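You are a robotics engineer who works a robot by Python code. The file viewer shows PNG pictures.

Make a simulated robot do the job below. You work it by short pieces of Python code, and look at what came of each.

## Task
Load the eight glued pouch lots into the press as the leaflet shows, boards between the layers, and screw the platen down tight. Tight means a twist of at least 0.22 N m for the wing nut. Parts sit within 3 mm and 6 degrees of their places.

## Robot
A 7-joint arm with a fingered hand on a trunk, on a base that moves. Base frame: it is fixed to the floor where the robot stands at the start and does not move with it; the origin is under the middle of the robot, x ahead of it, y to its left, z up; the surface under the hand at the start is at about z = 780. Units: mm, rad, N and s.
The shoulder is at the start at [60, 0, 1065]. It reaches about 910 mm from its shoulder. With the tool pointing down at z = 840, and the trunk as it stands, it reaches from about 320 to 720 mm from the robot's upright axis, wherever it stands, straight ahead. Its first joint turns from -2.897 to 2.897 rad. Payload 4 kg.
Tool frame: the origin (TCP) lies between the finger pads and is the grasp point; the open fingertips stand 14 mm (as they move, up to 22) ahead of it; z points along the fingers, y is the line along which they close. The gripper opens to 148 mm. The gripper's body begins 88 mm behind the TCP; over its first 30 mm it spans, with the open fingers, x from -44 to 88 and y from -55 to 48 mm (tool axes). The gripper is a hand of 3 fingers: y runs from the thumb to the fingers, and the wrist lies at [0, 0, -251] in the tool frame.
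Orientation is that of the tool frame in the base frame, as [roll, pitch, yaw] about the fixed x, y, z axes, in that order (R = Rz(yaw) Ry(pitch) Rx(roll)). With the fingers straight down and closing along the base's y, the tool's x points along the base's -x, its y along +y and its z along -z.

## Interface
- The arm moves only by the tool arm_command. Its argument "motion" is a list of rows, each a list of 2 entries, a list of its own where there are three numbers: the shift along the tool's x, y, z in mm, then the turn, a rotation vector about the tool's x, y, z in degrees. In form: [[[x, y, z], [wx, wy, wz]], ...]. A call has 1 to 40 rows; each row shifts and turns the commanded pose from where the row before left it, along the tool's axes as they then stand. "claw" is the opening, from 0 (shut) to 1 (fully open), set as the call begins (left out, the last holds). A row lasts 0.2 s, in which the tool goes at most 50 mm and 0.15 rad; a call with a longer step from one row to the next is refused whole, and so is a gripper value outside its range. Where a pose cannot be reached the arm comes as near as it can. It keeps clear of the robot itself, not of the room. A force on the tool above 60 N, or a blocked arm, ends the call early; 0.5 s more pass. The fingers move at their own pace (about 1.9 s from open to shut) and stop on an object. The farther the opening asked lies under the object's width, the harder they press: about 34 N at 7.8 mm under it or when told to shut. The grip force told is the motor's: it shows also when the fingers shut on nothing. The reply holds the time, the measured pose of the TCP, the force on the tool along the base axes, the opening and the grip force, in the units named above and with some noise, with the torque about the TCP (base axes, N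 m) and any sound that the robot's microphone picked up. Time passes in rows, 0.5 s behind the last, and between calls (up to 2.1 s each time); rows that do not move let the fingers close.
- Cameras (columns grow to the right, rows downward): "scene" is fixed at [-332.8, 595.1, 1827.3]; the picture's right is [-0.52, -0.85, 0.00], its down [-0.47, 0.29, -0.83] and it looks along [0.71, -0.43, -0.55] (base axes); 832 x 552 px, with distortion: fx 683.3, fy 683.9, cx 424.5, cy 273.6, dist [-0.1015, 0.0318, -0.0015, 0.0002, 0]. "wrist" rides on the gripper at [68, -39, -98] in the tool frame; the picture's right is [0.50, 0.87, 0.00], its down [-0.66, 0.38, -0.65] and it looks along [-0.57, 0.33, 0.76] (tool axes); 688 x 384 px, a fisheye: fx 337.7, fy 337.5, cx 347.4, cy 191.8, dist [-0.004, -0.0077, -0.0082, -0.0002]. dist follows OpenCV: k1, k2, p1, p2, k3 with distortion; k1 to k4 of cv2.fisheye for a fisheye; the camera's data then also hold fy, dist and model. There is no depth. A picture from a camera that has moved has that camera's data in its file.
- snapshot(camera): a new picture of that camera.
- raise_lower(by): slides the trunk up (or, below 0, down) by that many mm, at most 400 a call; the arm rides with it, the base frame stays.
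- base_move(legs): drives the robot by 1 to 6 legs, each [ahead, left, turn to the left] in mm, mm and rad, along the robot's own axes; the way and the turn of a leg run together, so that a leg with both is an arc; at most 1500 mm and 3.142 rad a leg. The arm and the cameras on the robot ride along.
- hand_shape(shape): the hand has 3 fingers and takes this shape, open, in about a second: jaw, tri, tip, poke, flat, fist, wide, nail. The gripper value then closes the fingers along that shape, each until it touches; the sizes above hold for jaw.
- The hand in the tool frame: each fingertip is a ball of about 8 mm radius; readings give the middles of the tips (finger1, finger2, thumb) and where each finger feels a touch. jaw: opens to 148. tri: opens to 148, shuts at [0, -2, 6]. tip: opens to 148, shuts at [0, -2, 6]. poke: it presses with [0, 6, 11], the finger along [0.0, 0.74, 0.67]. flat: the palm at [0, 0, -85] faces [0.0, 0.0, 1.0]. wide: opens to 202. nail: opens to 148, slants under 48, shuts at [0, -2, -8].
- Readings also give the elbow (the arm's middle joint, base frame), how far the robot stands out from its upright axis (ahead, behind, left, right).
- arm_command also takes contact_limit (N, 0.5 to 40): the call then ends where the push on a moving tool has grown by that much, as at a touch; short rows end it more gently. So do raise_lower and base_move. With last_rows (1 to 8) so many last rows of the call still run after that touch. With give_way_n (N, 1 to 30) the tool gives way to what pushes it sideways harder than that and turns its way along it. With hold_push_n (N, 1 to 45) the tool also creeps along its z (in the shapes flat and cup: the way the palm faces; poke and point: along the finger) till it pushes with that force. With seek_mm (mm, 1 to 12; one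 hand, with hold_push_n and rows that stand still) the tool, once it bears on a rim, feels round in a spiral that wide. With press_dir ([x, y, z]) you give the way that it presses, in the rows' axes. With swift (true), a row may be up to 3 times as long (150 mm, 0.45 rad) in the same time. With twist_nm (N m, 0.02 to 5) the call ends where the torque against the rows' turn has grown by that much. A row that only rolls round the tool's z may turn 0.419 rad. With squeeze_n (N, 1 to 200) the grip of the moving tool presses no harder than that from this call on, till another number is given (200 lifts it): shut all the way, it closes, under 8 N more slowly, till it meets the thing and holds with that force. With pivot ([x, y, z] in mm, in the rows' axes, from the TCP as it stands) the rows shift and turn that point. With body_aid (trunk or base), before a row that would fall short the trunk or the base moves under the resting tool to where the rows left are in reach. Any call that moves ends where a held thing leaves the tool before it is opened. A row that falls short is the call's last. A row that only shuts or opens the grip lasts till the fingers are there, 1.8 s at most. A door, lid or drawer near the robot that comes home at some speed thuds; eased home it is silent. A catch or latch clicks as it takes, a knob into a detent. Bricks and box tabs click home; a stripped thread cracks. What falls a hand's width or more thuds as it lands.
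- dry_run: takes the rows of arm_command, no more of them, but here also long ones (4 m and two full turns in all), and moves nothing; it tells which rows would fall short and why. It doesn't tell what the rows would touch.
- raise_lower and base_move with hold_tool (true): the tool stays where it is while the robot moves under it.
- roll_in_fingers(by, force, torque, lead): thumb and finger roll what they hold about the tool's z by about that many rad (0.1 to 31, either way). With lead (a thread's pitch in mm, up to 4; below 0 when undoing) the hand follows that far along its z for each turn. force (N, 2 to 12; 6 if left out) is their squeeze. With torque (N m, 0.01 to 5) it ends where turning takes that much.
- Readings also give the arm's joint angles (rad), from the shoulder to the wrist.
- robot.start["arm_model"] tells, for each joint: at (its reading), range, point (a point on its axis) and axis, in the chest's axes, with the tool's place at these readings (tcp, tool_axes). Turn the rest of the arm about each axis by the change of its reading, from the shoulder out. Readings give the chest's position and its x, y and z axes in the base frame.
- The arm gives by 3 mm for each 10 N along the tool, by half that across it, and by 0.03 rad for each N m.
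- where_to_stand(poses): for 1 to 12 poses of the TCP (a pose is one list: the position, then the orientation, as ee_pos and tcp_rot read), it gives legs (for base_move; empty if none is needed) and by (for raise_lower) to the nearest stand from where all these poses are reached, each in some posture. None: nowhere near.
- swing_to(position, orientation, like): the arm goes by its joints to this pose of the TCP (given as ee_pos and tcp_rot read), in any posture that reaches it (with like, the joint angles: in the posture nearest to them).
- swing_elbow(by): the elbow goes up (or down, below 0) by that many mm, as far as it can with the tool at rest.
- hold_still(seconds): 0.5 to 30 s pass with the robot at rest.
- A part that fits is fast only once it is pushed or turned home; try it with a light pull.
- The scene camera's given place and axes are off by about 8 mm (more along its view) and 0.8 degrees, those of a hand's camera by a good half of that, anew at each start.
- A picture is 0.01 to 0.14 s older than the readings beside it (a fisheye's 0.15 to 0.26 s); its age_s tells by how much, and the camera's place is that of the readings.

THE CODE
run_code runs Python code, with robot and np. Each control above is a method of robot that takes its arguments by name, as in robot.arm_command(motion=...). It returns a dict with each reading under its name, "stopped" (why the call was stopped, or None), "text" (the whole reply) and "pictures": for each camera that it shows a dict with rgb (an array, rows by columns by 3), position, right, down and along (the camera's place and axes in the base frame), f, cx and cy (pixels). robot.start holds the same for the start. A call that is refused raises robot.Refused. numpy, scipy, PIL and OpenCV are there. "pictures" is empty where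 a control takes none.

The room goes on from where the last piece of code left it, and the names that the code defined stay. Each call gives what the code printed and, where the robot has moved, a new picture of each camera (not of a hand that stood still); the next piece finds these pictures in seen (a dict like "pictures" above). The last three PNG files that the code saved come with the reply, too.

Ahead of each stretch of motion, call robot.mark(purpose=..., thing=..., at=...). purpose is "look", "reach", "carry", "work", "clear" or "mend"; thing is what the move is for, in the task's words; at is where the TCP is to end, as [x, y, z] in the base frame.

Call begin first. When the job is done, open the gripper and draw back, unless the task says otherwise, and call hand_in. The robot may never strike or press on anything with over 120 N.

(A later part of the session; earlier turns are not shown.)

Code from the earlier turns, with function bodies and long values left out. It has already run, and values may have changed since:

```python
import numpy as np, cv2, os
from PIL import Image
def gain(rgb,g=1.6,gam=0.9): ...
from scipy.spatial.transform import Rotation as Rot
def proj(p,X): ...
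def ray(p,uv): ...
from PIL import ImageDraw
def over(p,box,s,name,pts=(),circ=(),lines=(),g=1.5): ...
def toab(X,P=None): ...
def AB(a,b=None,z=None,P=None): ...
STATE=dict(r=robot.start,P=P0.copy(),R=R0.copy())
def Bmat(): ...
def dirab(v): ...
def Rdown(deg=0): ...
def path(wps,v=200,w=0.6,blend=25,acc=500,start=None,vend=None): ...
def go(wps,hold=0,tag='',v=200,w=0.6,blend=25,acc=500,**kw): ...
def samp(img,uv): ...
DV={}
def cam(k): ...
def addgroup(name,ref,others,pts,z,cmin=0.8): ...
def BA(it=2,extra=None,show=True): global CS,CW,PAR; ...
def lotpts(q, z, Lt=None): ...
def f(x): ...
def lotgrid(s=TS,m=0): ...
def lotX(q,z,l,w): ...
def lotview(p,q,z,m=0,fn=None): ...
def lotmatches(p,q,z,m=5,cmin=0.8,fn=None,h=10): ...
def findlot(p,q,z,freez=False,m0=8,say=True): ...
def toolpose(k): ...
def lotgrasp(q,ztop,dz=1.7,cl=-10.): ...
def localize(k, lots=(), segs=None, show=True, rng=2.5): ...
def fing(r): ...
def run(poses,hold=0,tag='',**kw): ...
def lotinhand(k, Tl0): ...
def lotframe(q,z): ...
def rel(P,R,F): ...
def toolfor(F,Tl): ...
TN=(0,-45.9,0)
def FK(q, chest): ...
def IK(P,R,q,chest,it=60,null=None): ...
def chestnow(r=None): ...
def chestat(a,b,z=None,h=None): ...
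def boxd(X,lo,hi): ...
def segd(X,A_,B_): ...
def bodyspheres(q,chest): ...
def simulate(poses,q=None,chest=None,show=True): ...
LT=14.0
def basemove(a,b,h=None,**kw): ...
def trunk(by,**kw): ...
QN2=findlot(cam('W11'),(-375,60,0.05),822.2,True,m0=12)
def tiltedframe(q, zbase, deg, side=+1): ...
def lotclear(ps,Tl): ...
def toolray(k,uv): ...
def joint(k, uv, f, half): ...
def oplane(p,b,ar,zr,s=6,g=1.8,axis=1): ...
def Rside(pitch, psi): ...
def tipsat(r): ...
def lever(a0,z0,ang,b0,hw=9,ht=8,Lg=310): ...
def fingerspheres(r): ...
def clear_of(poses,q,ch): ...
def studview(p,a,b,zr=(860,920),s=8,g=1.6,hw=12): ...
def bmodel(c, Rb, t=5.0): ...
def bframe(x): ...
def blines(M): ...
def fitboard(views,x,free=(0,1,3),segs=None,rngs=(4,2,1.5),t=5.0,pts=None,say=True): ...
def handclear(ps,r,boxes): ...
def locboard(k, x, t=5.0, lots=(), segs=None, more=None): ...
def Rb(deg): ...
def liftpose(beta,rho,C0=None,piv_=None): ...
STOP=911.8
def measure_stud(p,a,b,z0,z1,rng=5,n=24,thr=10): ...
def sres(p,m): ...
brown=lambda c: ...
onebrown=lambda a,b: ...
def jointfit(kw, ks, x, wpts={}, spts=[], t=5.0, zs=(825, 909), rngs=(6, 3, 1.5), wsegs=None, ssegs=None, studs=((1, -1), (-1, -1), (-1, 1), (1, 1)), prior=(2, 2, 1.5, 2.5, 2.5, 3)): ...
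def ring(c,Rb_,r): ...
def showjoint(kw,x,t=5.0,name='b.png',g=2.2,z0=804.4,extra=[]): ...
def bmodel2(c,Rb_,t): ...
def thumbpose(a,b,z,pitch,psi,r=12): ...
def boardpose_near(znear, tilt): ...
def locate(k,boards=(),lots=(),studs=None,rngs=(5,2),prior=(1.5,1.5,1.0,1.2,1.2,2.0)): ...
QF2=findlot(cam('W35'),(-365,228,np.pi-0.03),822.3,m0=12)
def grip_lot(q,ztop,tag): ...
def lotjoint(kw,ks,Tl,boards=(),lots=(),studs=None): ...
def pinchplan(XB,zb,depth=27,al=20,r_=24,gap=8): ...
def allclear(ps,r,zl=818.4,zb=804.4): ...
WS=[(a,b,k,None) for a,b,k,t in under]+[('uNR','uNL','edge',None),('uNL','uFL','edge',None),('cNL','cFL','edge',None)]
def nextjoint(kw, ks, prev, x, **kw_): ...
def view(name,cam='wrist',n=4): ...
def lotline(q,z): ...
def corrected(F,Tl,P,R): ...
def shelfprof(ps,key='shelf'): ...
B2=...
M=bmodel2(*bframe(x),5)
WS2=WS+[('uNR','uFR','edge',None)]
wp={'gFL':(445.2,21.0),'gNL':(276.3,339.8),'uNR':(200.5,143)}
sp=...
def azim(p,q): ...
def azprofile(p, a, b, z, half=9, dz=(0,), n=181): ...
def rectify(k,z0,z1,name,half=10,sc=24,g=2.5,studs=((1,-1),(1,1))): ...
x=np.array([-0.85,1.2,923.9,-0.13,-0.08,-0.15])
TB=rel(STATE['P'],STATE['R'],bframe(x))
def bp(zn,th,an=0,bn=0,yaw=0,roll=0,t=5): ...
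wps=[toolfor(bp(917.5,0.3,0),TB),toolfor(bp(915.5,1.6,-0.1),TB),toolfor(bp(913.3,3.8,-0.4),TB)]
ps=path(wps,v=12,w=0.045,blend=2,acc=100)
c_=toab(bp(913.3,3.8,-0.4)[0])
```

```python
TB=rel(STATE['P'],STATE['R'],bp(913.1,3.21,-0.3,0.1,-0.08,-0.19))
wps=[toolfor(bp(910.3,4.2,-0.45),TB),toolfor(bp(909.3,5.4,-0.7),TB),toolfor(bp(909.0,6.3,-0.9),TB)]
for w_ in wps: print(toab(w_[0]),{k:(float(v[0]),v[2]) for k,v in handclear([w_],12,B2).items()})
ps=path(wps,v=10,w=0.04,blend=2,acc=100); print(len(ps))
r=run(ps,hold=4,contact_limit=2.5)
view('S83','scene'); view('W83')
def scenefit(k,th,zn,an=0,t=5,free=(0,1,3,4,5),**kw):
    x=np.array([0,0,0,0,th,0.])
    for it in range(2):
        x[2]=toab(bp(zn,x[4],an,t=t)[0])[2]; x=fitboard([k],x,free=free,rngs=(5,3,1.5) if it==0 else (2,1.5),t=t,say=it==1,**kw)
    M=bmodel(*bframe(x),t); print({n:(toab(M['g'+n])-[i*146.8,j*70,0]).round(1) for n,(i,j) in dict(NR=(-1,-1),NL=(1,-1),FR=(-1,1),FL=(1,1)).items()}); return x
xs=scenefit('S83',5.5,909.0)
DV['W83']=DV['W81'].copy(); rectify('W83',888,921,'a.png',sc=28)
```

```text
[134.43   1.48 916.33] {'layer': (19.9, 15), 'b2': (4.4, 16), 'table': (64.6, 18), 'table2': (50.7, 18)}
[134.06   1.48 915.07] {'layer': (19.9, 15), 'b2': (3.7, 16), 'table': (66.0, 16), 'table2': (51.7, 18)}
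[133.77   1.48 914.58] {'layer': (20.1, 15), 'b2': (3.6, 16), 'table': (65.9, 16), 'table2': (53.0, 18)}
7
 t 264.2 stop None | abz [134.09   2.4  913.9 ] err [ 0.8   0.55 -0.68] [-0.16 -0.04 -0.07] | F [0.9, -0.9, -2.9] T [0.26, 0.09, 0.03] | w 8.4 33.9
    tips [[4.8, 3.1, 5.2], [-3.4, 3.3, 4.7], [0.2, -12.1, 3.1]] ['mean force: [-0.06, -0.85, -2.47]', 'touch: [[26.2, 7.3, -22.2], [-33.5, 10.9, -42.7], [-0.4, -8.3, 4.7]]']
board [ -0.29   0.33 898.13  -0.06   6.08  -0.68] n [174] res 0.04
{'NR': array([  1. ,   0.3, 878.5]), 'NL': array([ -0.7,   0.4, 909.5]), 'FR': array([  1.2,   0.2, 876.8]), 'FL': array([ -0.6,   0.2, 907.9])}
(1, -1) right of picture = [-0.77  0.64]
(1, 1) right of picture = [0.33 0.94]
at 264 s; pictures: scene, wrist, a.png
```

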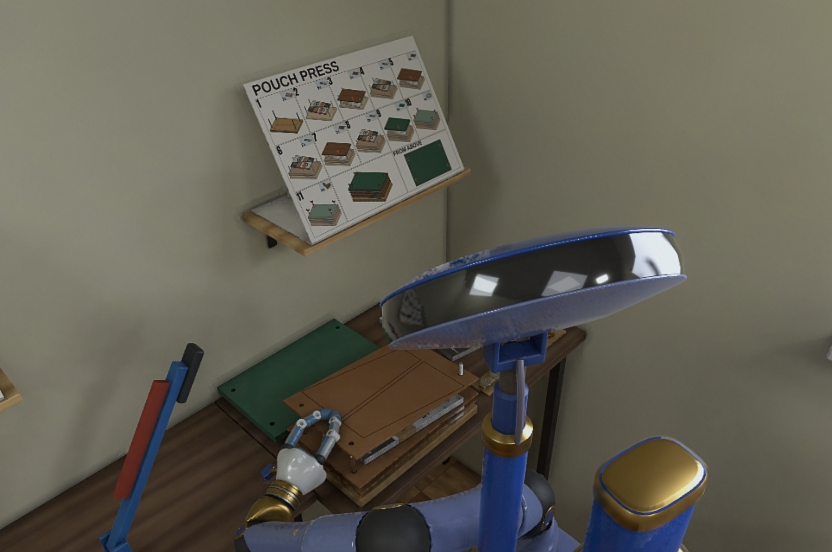

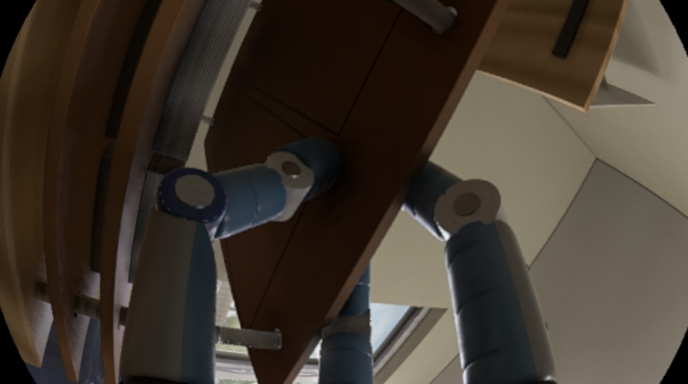

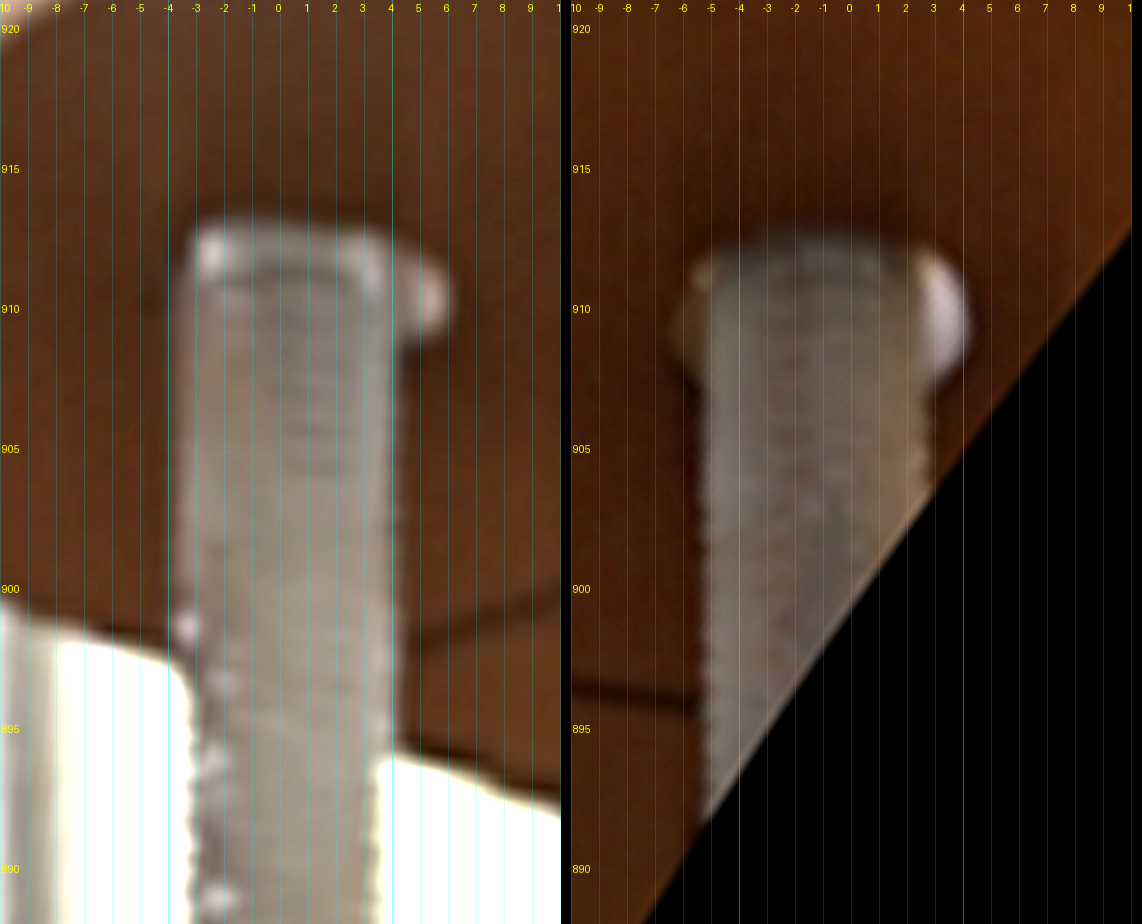

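```python
PCt=np.array([0,-4.5,5.0])
F0=bp(908.7,6.08,-0.5,0.2,-0.06,0); C_=STATE['P']+STATE['R']@PCt; pb=F0[1].T@(C_-F0[0]); print(pb)
z_=Bmat().T@STATE['R'][:,2]; print('pitch',np.degrees(np.arcsin(z_[2])),'psi',np.degrees(np.arctan2(z_[1],-z_[0])),'x',Bmat().T@STATE['R'][:,0])
def pinchpose(F,pitch,psi=20): R=Rside(pitch,psi); return F[0]+F[1]@pb-R@PCt,R
wps=[pinchpose(bp(907.5,6.5,-0.5),5),pinchpose(bp(901,6.7,-0.5),-2),pinchpose(bp(888.5,6.7,-0.5),-10)]
ps=path(wps,v=25,w=0.25,blend=3,acc=100)
for w_ in ps: print(toab(w_[0]),{k:(float(v[0]),v[2]) for k,v in handclear([w_],12,B2).items()})
allclear(ps,12,zl=856.3,zb=842.3); simulate(ps)
```

```text
[129.11   3.1   -0.6 ]
pitch 11.797252529695177 psi 19.931468736774686 x [ 0.33  0.94 -0.03]
[133.63   1.42 914.4 ] {'layer': (21.5, 15), 'b2': (4.4, 16), 'table': (66.7, 16), 'table2': (56.5, 18)}
[133.45   1.34 914.16] {'layer': (23.4, 15), 'b2': (5.6, 16), 'table': (67.9, 16), 'table2': (61.3, 18)}
[133.27   1.29 913.53] {'layer': (23.9, 14), 'b2': (6.7, 16), 'table': (68.8, 16), 'table2': (65.7, 18)}
[133.08   1.33 911.66] {'layer': (23.5, 14), 'b2': (6.9, 16), 'table': (68.7, 16), 'table2': (68.5, 18)}
[132.89   1.4  909.46] {'layer': (23.0, 14), 'b2': (7.1, 16), 'table': (68.3, 16), 'table2': (70.9, 18)}
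[132.7    1.47 906.62] {'layer': (22.1, 14), 'b2': (7.0, 16), 'table': (67.4, 16), 'table2': (70.8, 16)}
[132.49   1.54 902.86] {'layer': (20.5, 13), 'b2': (6.4, 16), 'table': (65.6, 16), 'table2': (68.6, 16)}
[132.27   1.62 899.01] {'layer': (17.6, 13), 'b2': (6.0, 16), 'table': (63.9, 16), 'table2': (66.5, 16)}
[132.11   1.68 896.11] {'layer': (15.7, 13), 'b2': (5.9, 16), 'table': (62.6, 16), 'table2': (65.0, 16)}
min studs/board/lots/table [10.  4. 17. 56.]
ik err 0.2 limit gap 0.47 {'table': (56, 0, 29), 'studs': (46, 8, 28)} q [-1.91  0.71 -0.95  1.9  -0.71  1.46  2.21] elbow [ 250. -334. 1112.]
at 264 s; pictures: none, as the robot has not moved
```

```python
r=run(ps,hold=4,contact_limit=5)
print('Fab',Bmat().T@np.array(r.get('mean force',r['wrist_force'])))
view('S84','scene'); view('W84')
xs=scenefit('S84',6.5,888.5)
DV['W84']=np.zeros(6); rectify('W84',872,905,'a.png',sc=28)
```

```text
t 267.0 stop None | abz [132.58   2.61 895.7 ] err [ 0.77  0.7  -0.41] [-0.56 -0.33  0.19] | F [0.4, -0.8, -1.5] T [-0.13, -0.07, -0.02] | w 7.1 34.4
    tips [[4.7, 2.1, 4.6], [-3.9, 2.3, 5.3], [-0.2, -13.4, 4.8]] ['mean force: [0.23, -0.93, -0.87]', 'touch: [-, -, [0.0, -8.1, 3.9]]']
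Fab [-0.96 -0.03 -0.87]
board [ -0.98   0.42 876.3   -0.03   6.68  -1.66] n [174] res 0.04
{'NR': array([  0.6,  -0.1, 856.3]), 'NL': array([ -1.5,   0.8, 890.4]), 'FR': array([  0.7,  -0.2, 852.2]), 'FL': array([ -1.4,   0.6, 886.4])}
(1, -1) right of picture = [-0.7   0.72]
(1, 1) right of picture = [0.34 0.94]
at 267 s; pictures: scene, wrist, a.png
```

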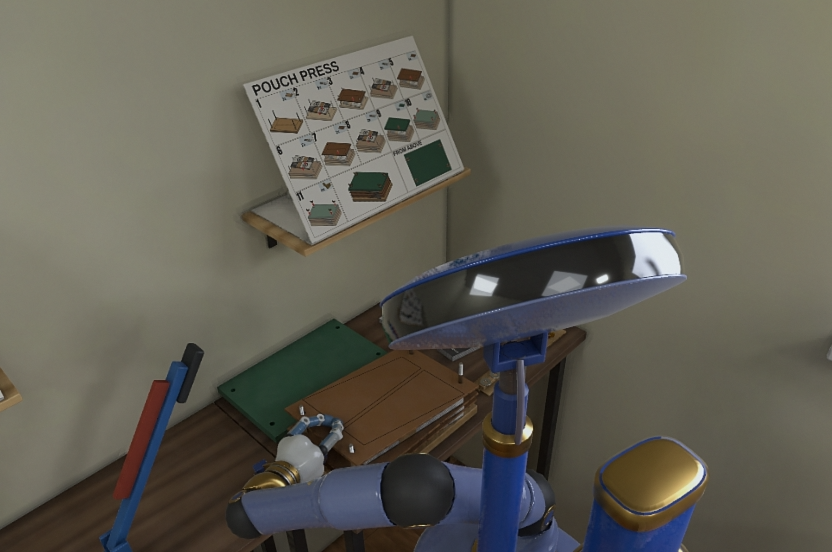

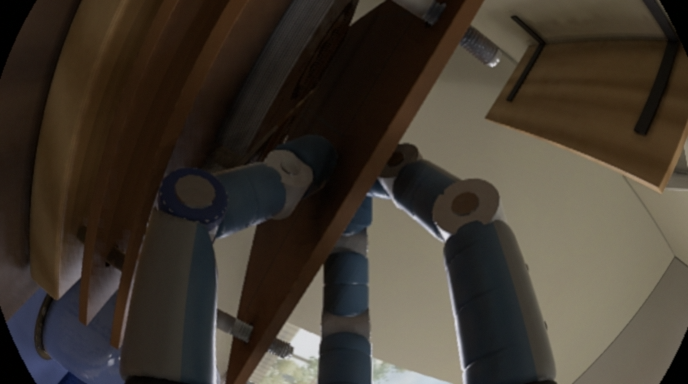

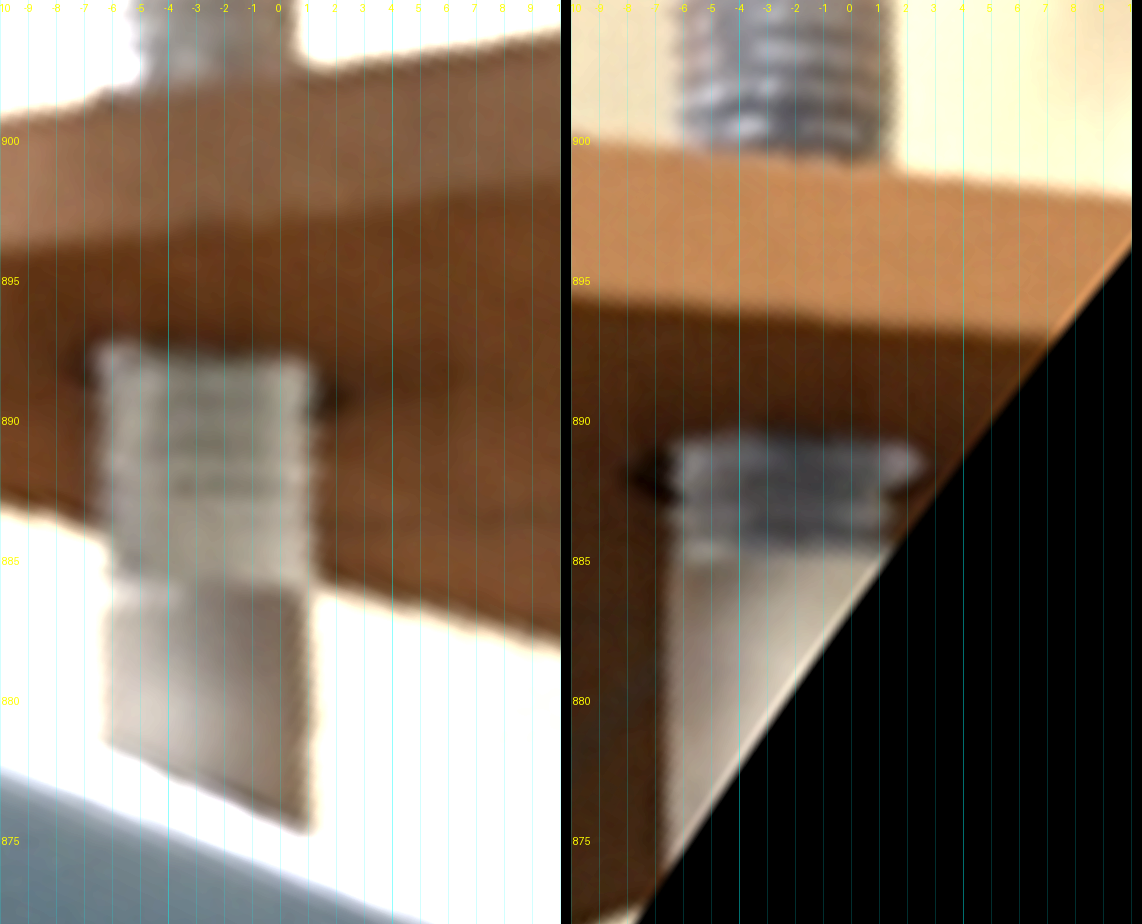

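```python
wps=[pinchpose(bp(877.5,4.5,-0.4),-12)]
ps=path(wps,v=15,w=0.25,blend=3,acc=100)
print(toab(wps[0][0]),handclear(ps,12,B2))
r=run(ps,hold=1,contact_limit=4.5)
print('Fab',Bmat().T@np.array(r.get('mean force',r['wrist_force'])))
view('S85','scene'); view('W85')
xs=scenefit('S85',4.5,877.5)
```

```text
[132.14   1.74 885.94] {'layer': (np.float64(8.6), 3, 12), 'b2': (np.float64(1.4), 3, 15), 'table': (np.float64(54.2), 3, 16), 'table2': (np.float64(56.5), 3, 16)}
 t 268.2 stop None | abz [133.     2.21 886.1 ] err [0.21 0.95 0.16] [-0.86 -0.69  0.08] | F [-1.0, 1.0, -1.1] T [-0.21, -0.16, 0.01] | w 7.0 34.0
    tips [[4.7, 3.4, 5.2], [-3.9, 2.3, 5.3], [-0.2, -13.4, 4.8]] ['touch: [-, -, [0.9, -9.9, 4.6]]']
Fab [ 1.23 -0.7  -1.1 ]
board [ -0.8    0.13 870.23  -0.05   4.74  -0.  ] n [175] res 0.03
{'NR': array([  0.1,   0.3, 853.1]), 'NL': array([ -1. ,   0.1, 877.4]), 'FR': array([  0.2,   0.2, 853.1]), 'FL': array([ -0.9,  -0. , 877.4])}
at 268 s; pictures: scene, wrist
```

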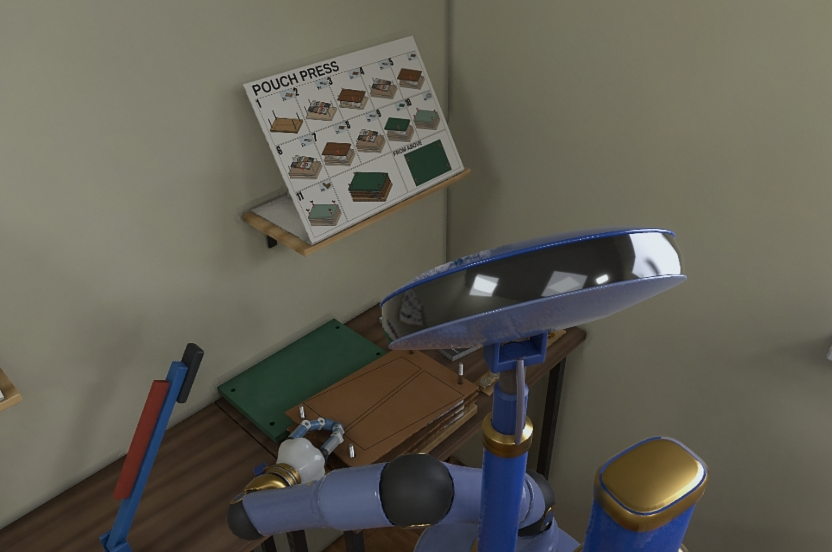

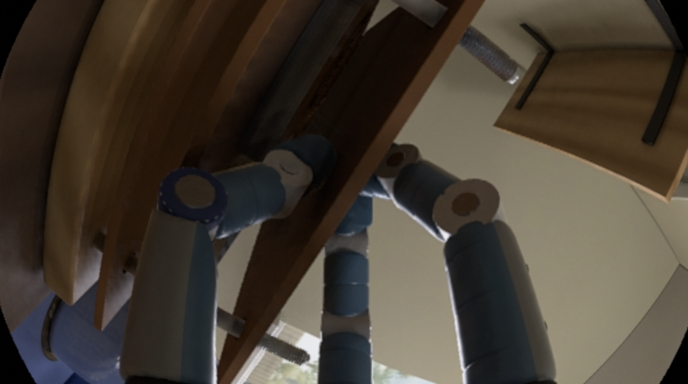

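```python
D=38
w0=pinchpose(bp(877.5,4.5,-0.2),-23,18)
ps=path([w0],v=25,w=0.35,blend=3); print(handclear(ps,12,B2))
r=run(ps,contact_limit=7)
wps=[thumbpose(138,3,828+D,-25,16,17.5),thumbpose(151,1,817.5+D,-30,15,17.5),thumbpose(163,-2,816.5+D,-30,15,18),thumbpose(184,-7,816.5+D,-30,15,18)]
ps=path(wps,v=35,w=0.35,blend=5)
allclear(ps,17.5,zl=856.3,zb=842.3)
if not r['stopped']:
    r=run(ps,hold=1,claw=0.135,contact_limit=7)
view('S86','scene')
xs=fitboard(['S86'],[0,0,861.3,0,0,0],free=(0,1,3),rngs=(4,2,1.5))
```

```text
{'layer': (np.float64(8.8), 0, 12), 'b2': (np.float64(4.0), 0, 15), 'table': (np.float64(57.6), 0, 16), 'table2': (np.float64(59.3), 0, 16)}
 t 269.3 stop None | abz [133.12   3.28 887.7 ] err [0.54 2.01 1.1 ] [-0.76 -0.64 -0.04] | F [0.8, -1.9, 0.7] T [-0.34, -0.23, 0.14] | w 6.4 33.9
    tips [[5.0, 1.2, 3.8], [-3.9, 2.3, 5.3], [0.5, -14.6, 5.8]] ['touch: [-, -, [0.2, -11.0, 4.0]]']
min studs/board/lots/table [11.  3. 10. 58.]
 t 271.8 stop None | abz [180.42  -5.34 871.3 ] err [ 0.41  0.65 -1.54] [ 0.01 -0.06  0.04] | F [-0.1, 0.0, -0.1] T [0.0, 0.02, -0.01] | w 18.9 0.2
    tips [[16.1, 9.2, 5.9], [-15.1, 9.3, 6.1], [0.3, -16.7, 6.4]] []
board [  1.15  -1.02 861.3   -0.15   0.     0.  ] n [159] res 0.04
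at 272 s; pictures: scene, wrist
```

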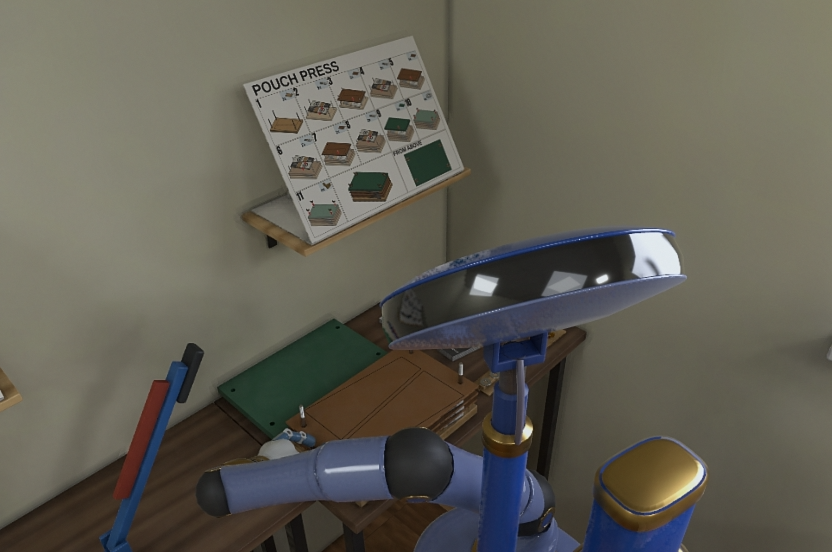

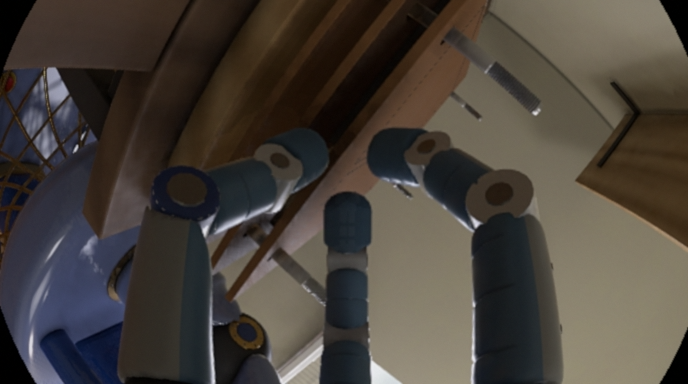

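```python
XB3=xs.copy()
wps=[(AB(192,-12,897),Rside(-38,18)),(AB(180,-15,940),Rside(-65,35)),(AB(130,5,944),Rside(-90,65))]
ps=path(wps,v=200,w=0.65,blend=20)
allclear(ps,18,zl=861.3,zb=861.3); simulate(ps)
robot.mark(purpose='clear',thing='board 3',at=list(wps[-1][0]))
r=run(ps)
robot.mark(purpose='reach',thing='seventh pouch lot',at=list(AB(-390,76,797)))
r=basemove(-141,-372)
view('S87','scene'); view('W87')
XB3=fitboard(['S87'],XB3,free=(0,1,3),rngs=(2,1.5))
ZT=794.3
qn=findlot(cam('S87'),QN2[:3],ZT,m0=6); qf=findlot(cam('S87'),QF2[:3],ZT,m0=6)
if qf is None: qf=findlot(cam('S86'),QF2[:3],ZT,m0=6)
qf_=findlot(cam('S76'),QF2[:3],ZT,m0=6)
```

```text
min studs/board/lots/table [32. 14. 43. 66.]
ik err 0.1 limit gap 0.5 {} q [-1.66  0.05 -1.12  1.7   0.05  1.42  0.71] elbow [  40. -308. 1206.]
 t 274.9 stop None | abz [131.42   6.44 943.7 ] err [ 1.01  1.75 -0.3 ] [-0.28  0.08 -0.23] | F [-0.3, -0.5, -0.5] T [0.0, -0.01, 0.01] | w 18.9 0.1
    tips [[16.1, 9.2, 5.9], [-15.1, 9.3, 6.1], [-0.2, -17.4, 6.0]] []
base t 276.5 stop None | abz [-37.62  37.34 944.5 ] err [  75.81 -152.95    0.5 ] [-0.25 -0.11 -0.34] | F [0.3, 0.5, -0.3] T [0.03, 0.03, -0.02] | w 18.9 0.1
   robot (array([-139.62, -371.9 ]), np.float64(-0.26154468465348824)) [421.0, 340.0, 320.0, 308.0]
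board [  1.13  -1.02 861.3   -0.15   0.     0.  ] n [181] res 0.04
lot a,b [-378.17   61.55] deg 5.34 z 794.3 n 66 res 0.08
lot a,b [-368.43  232.58] deg 173.19 z 794.3 n 49 res 0.09
lot a,b [-368.31  232.57] deg 173.27 z 794.3 n 9 res 0.11
at 277 s; pictures: scene, wrist
```

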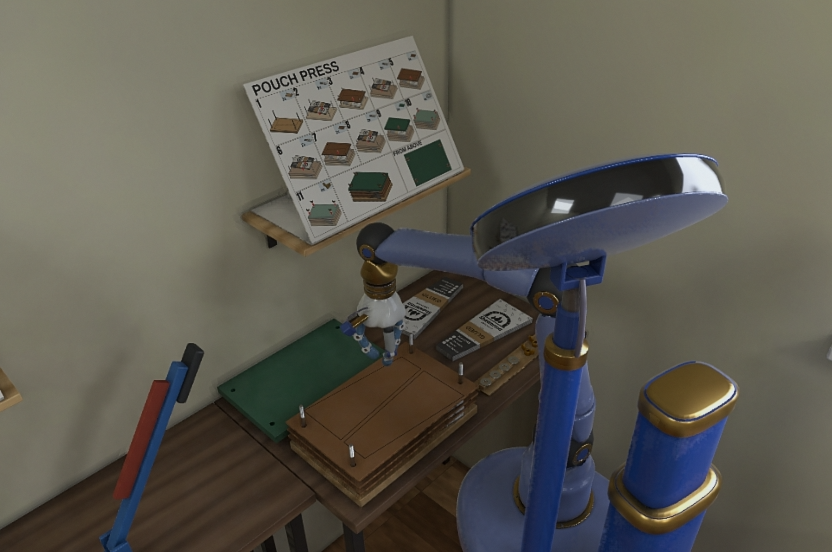

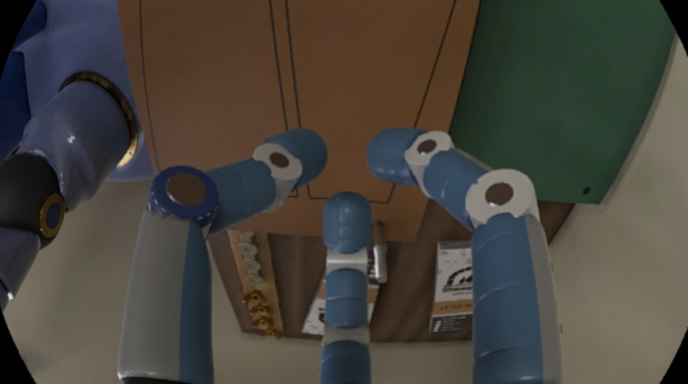

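```python
qn=qn[:3]; qf=qf[:3]
Pg,Rg=lotgrasp(qn,ZT,dz=2.2); print(toab(Pg))
wps=[(AB(-235,52,943),Rdown(-5)),(Pg+dirab([22,0,80]),Rg),(Pg+[0,0,20],Rg)]
ps=path(wps,v=230,w=0.6,blend=30)
allclear(ps,80,zl=861.3,zb=861.3); simulate(ps)
robot.mark(purpose='reach',thing='seventh pouch lot',at=list(Pg))
r=run(ps,hold=3,claw=0.98)
view('W88'); P,R=locate('W88',lots=[(qn,ZT),(qf,ZT)])
over(cam('W88'),(0,0,688,384),2,'a.png',lines=[lotline(qn,ZT),lotline(qf,ZT)])
```

```text
[-389.65   76.97  796.5 ]
min studs/board/lots/table [22. 63. 68. 22.]
ik err 0.2 limit gap 0.58 {'shelf': (18, 7, 24)} q [-0.49  0.55 -1.07  1.67  0.51  1.22 -0.97] elbow [-142. -119. 1147.]
 t 279.6 stop None | abz [-389.34   77.63  814.7 ] err [ 0.56  0.47 -1.8 ] [ 0.1  -0.13 -0.22] | F [0.7, 0.6, -0.5] T [0.02, 0.01, -0.01] | w 143.7 0.1
    tips [[70.4, 39.6, 5.7], [-70.1, 40.8, 5.4], [-0.6, -79.5, 6.4]] ['mean force: [-0.1, -0.23, -0.14]']
W88 n [] [54, 32] 0 res 0.07 D [-1.47 -0.65  0.5  -0.45 -2.64  0.55] tool [-389.15   76.96  814.39] vs cmd [ 0.5  -0.01 -2.11] [ 0.14 -0.12 -0.15]
at 280 s; pictures: scene, wrist, a.png
```

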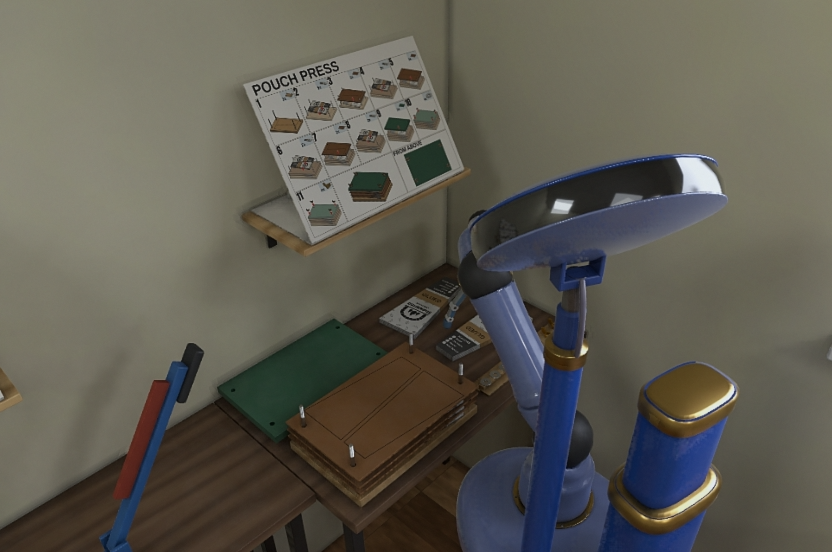

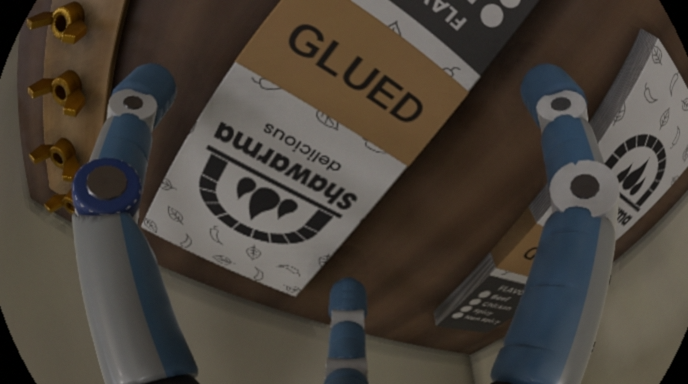

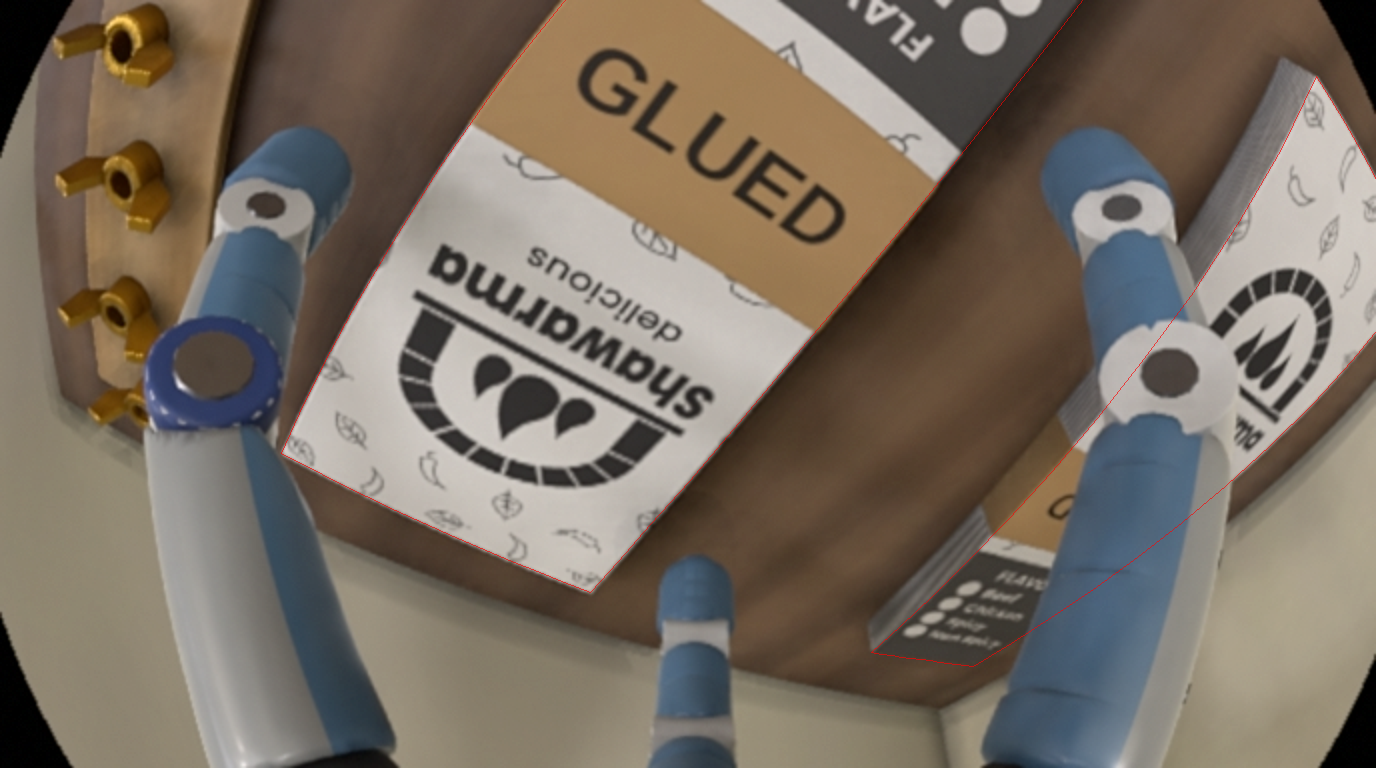

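```python
Tl=grip_lot(qn,ZT+0.9,'W89')
ZB=861.0
Pt,Rt=toolfor(lotframe(TN,ZB+LT),Tl); print(toab(Pt))
P0=STATE['P'].copy(); t=toab(Pt)
wps=[(P0+[0,0,40],STATE['R']),(AB(-335,50,948),Rt),(AB(t[0],t[1],948),Rt),(Pt+[0,0,18],Rt)]
ps=path(wps,v=200,w=0.6,blend=22)
print(lotclear(ps,Tl)); allclear(ps,60,zl=861.3,zb=861.3); simulate(ps)
```

```text
t 281.0 stop None | abz [-389.23   79.84  795.5 ] err [ 1.22  0.75 -1.9 ] [ 0.1  -0.13 -0.22] | F [0.3, -0.3, 0.1] T [0.0, -0.02, 0.03] | w 143.7 0.0
    tips [[70.4, 39.6, 5.7], [-70.1, 40.8, 5.4], [-0.6, -79.5, 6.4]] []
 t 284.5 stop None | abz [-389.23   79.84  795.4 ] err [ 1.22  0.75 -2.  ] [ 0.1  -0.13 -0.33] | F [0.6, -0.3, -0.4] T [-0.02, -0.03, -0.03] | w 90.5 18.2
    tips [[36.6, 28.4, 5.0], [-35.9, 28.7, 4.0], [-0.5, -69.5, 5.4]] ['mean force: [0.2, -0.05, 0.09]', 'touch: [[37.5, 22.1, 6.1], [-36.3, 23.8, 5.0], [-1.5, -64.7, 4.3]]']
lot a,b [-377.13   60.02] deg 5.67 z 794.15 n 53 res 0.08
in hand [ 12.64 -19.62   2.26] l [0.9941, 0.1082, 0.0029] w [-0.1082, 0.9941, -0.0003] n 53 res 0.05
[-10.45 -25.02 877.23]
[105. 102.  88.  72.  55.  34.  31.  34.  31.  22.  18.  21.  29.  24.  21.  21.]
min studs/board/lots/table [26. 19. 19. 14.]
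ik err 0.1 limit gap 0.54 {'shelf': (23, 3, 24)} q [-1.42 -0.13 -0.64  1.98 -0.08  1.27  0.44] elbow [-176. -299. 1207.]
at 285 s; pictures: scene, wrist
```

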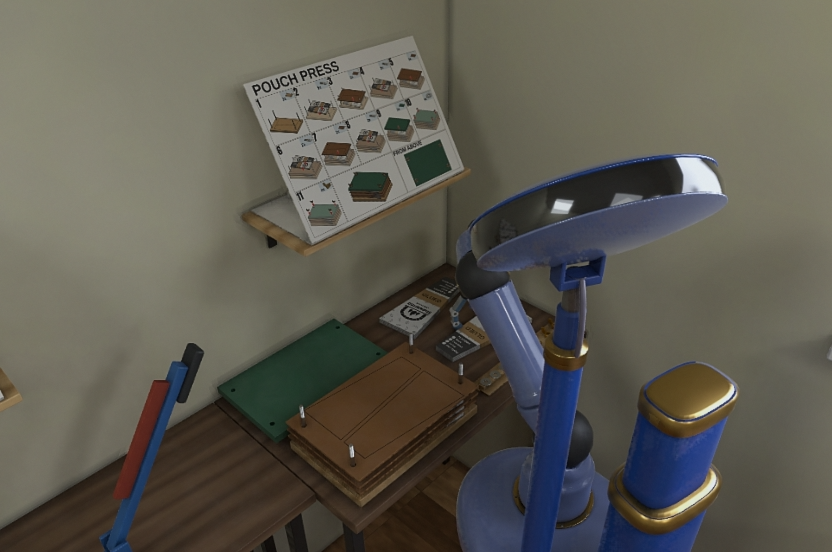

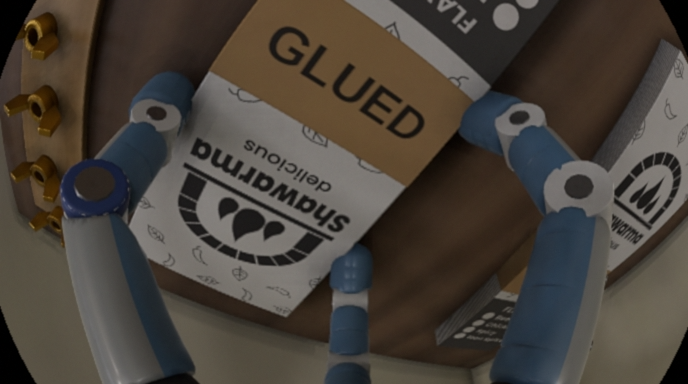

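```python
robot.mark(purpose='carry',thing='seventh pouch lot',at=list(Pt))
r=run(ps,hold=3)
view('W90'); view('S90','scene')
P,R=locate('W90',boards=[XB3],studs=(865,905))
Tl=lotinhand('W90',Tl)
P,R,c=lotjoint('W90','S90',Tl,boards=[XB3],studs=(865,905))
```

```text
t 288.5 stop None | abz [-10.75 -24.23 895.1 ] err [ 0.85 -0.08 -0.13] [ 0.12 -0.29  0.07] | F [0.1, -0.4, -1.1] T [0.02, -0.04, 0.0] | w 83.4 17.9
    tips [[33.2, 24.0, 6.0], [-31.3, 25.4, 5.0], [0.4, -72.7, 4.0]] ['mean force: [0.16, 0.29, -1.5]', 'touch: [[33.2, 19.5, 5.7], [-30.8, 20.5, 5.2], [-0.7, -66.8, 2.1]]']
W90 n [111] [] 12 res 0.02 D [ 0.19  2.01 -0.3  -1.65 -0.79  0.34] tool [ -9.87 -24.27 894.51] vs cmd [ 0.58  0.76 -0.71] [ 0.01 -0.11  0.04]
in hand [ 12.47 -20.98   1.68] l [0.9956, 0.093, 0.0105] w [-0.0932, 0.9955, 0.0191] n 53 res 0.06
W90 scene n 54 studs 12 D [ 0.06  1.57 -0.28 -0.19 -1.15  1.29] tool [-10.08 -24.38 894.48] lot [  0.01 -46.6  892.79] deg -0.97 tilts [-0.38 -0.96]
at 289 s; pictures: scene, wrist
```

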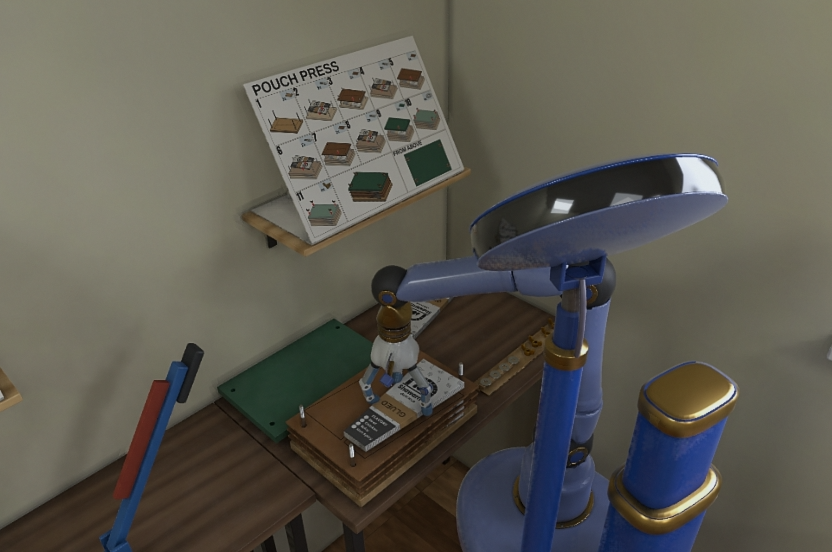

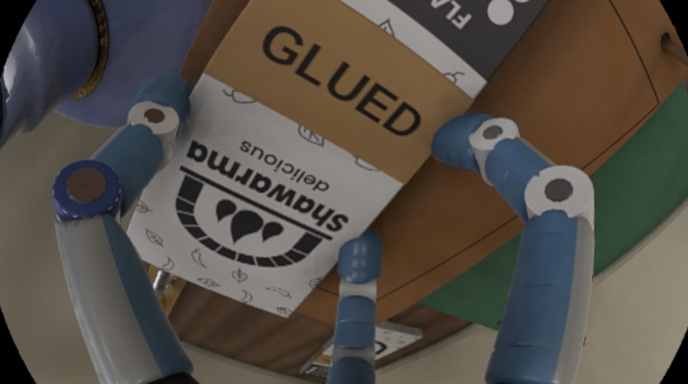

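```python
Pt,Rt=corrected(lotframe((0.0,-46.5,np.radians(-0.1)),ZB+LT),Tl,P,R); print(toab(Pt))
r=go([(Pt+[0,0,8],Rt),(Pt+[0,0,2],Rt)],v=25,acc=150,blend=3,contact_limit=2)
if not r['stopped']: r=run([(Pt+[0,0,z],Rt) for z in(1,0.3,-0.3,-0.7)],hold=3,contact_limit=2)
view('W91'); view('S91','scene')
Tl2=lotinhand('W91',Tl); P,R,c=lotjoint('W91','S91',Tl2,boards=[XB3],studs=(865,905))
```

```text
[-10.81 -25.11 877.73]
 t 289.7 stop None | abz [ -9.17 -22.44 880.3 ] err [2.13 2.29 0.57] [ 0.09  0.08 -0.04] | F [0.2, 0.0, -1.9] T [-0.01, -0.01, -0.03] | w 83.8 18.2
    tips [[34.1, 24.0, 4.9], [-31.3, 25.4, 5.0], [0.4, -72.7, 4.0]] ['touch: [[34.7, 18.8, 5.0], [-30.7, 19.9, 5.3], [-0.3, -66.8, 2.7]]']
 t 291.2 stop None | abz [-10.19 -23.25 877.4 ] err [1.63 1.09 0.37] [0.09 0.08 0.07] | F [1.1, 0.9, -1.1] T [-0.01, -0.07, 0.0] | w 83.9 17.6
    tips [[34.9, 22.6, 5.2], [-30.4, 25.1, 6.0], [0.4, -72.7, 4.0]] ['mean force: [0.02, -0.2, -0.9]', 'touch: [[34.7, 18.8, 5.0], [-30.6, 21.1, 4.7], [-1.3, -67.2, 2.9]]']
in hand [ 12.6  -21.27   1.61] l [0.996, 0.0884, 0.0117] w [-0.0886, 0.9959, 0.0176] n 53 res 0.05
W91 scene n 53 studs 7 D [-0.94 -0.07 -1.41 -0.42 -1.69  0.42] tool [-10.22 -23.77 877.25] lot [  0.36 -46.1  875.43] deg -0.29 tilts [-0.01 -0.13]
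at 291 s; pictures: scene, wrist
```

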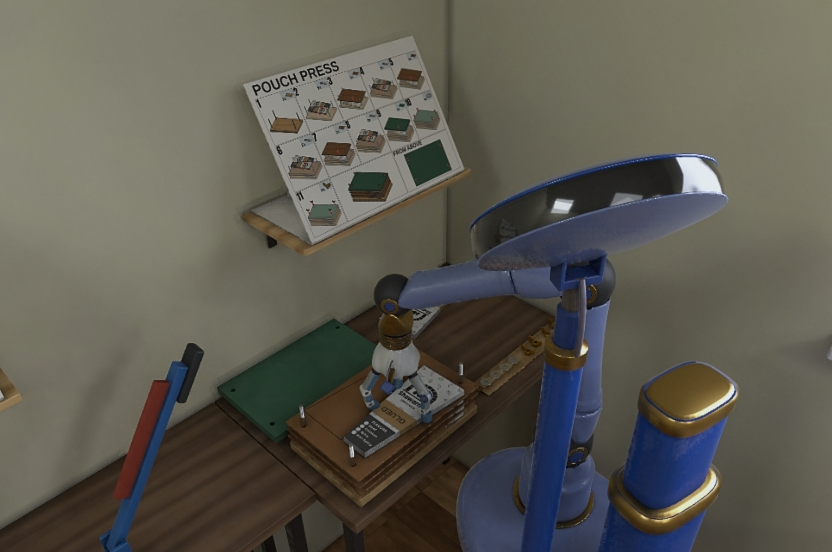

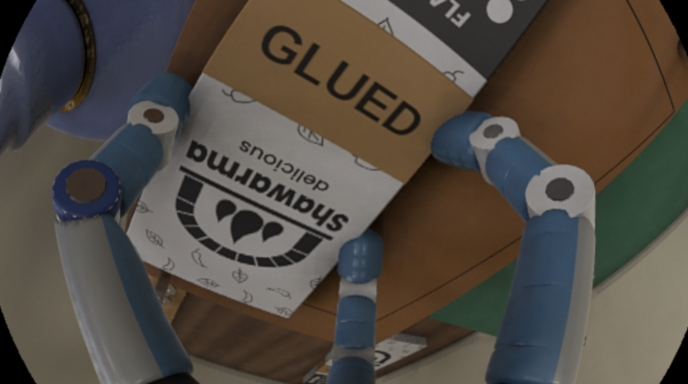

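```python
Pg,Rg=lotgrasp(qf,ZT,dz=2.2); print(toab(Pg),np.degrees(Rot.from_matrix(Rg@Rdown(0).T).as_rotvec()))
P0,R0=STATE['P'].copy(),STATE['R'].copy(); t=toab(P0); g=toab(Pg)
wps=[(P0+[0,0,30],R0),(AB(t[0]-15,t[1]+10,945),R0),(AB(-245,45,945),R0),(AB(-330,75,852),Rg),(AB(g[0]+8,g[1]-30,836),Rg),(Pg+[0,0,20],Rg)]
ps=path(wps,v=230,w=0.6,blend=25)
allclear(ps[2:],80,zl=875.3,zb=861.3); simulate(ps)
print(handclear(ps,80,{'stackF':((-495,175,780),(-240,295,794.3)),'platen':((-156,121,780),(184,328,823.4))}))
robot.mark(purpose='clear',thing='seventh pouch lot',at=list(P0+[0,0,30]))
r=run([],hold=3,claw=0.98)
robot.mark(purpose='reach',thing='eighth pouch lot',at=list(Pg))
r=run(ps,hold=3)
view('W92'); view('S92','scene')
L7=findlot(cam('S92'),(0.4,-46.1,0),875.2,m0=4)
P,R=locate('W92',lots=[(qf,ZT)])
over(cam('W92'),(0,0,688,384),2,'a.png',lines=[lotline(qf,ZT)])
```

```text
[-356.56  247.69  796.5 ] [0.   0.   0.65]
min studs/board/lots/table [20. 51. 52. 22.]
ik err 0.2 limit gap 0.46 {'shelf': (29, 8, 24), 'wall': (33, 15, 28), 'studs': (43, 15, 7)} q [-0.26  0.95 -0.88  0.88  0.68  1.54 -0.65] elbow [-182.  -26. 1048.]
{'stackF': (np.float64(7.7), 15, 0), 'platen': (np.float64(86.6), 9, 0)}
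 t 293.4 stop None | abz [-10.16 -23.34 877.6 ] err [1.53 1.09 0.57] [0.19 0.12 0.07] | F [0.7, -0.6, 0.0] T [0.02, 0.01, 0.0] | w 145.5 0.1
    tips [[70.0, 40.4, 5.0], [-70.1, 41.5, 5.7], [0.0, -81.4, 6.2]] ['mean force: [0.08, -0.08, -0.33]']
 t 297.3 stop None | abz [-356.41  249.82  813.8 ] err [ 2.01  0.71 -2.7 ] [-0.    0.21  0.08] | F [-0.4, -0.2, -0.4] T [0.0, 0.03, -0.01] | w 145.5 0.1
    tips [[70.0, 40.4, 5.0], [-70.1, 41.5, 5.7], [-0.3, -80.3, 6.0]] ['mean force: [0.22, 0.34, -0.09]']
lot a,b [  0.3  -46.78] deg -0.37 z 875.2 n 66 res 0.05
W92 n [] [46] 0 res 0.07 D [-1.05 -0.48 -0.29 -0.59 -0.17  6.33] tool [-355.96  248.07  813.94] vs cmd [ 0.6   0.38 -2.56] [-0.08  0.15  0.4 ]
at 297 s; pictures: scene, wrist, a.png
```

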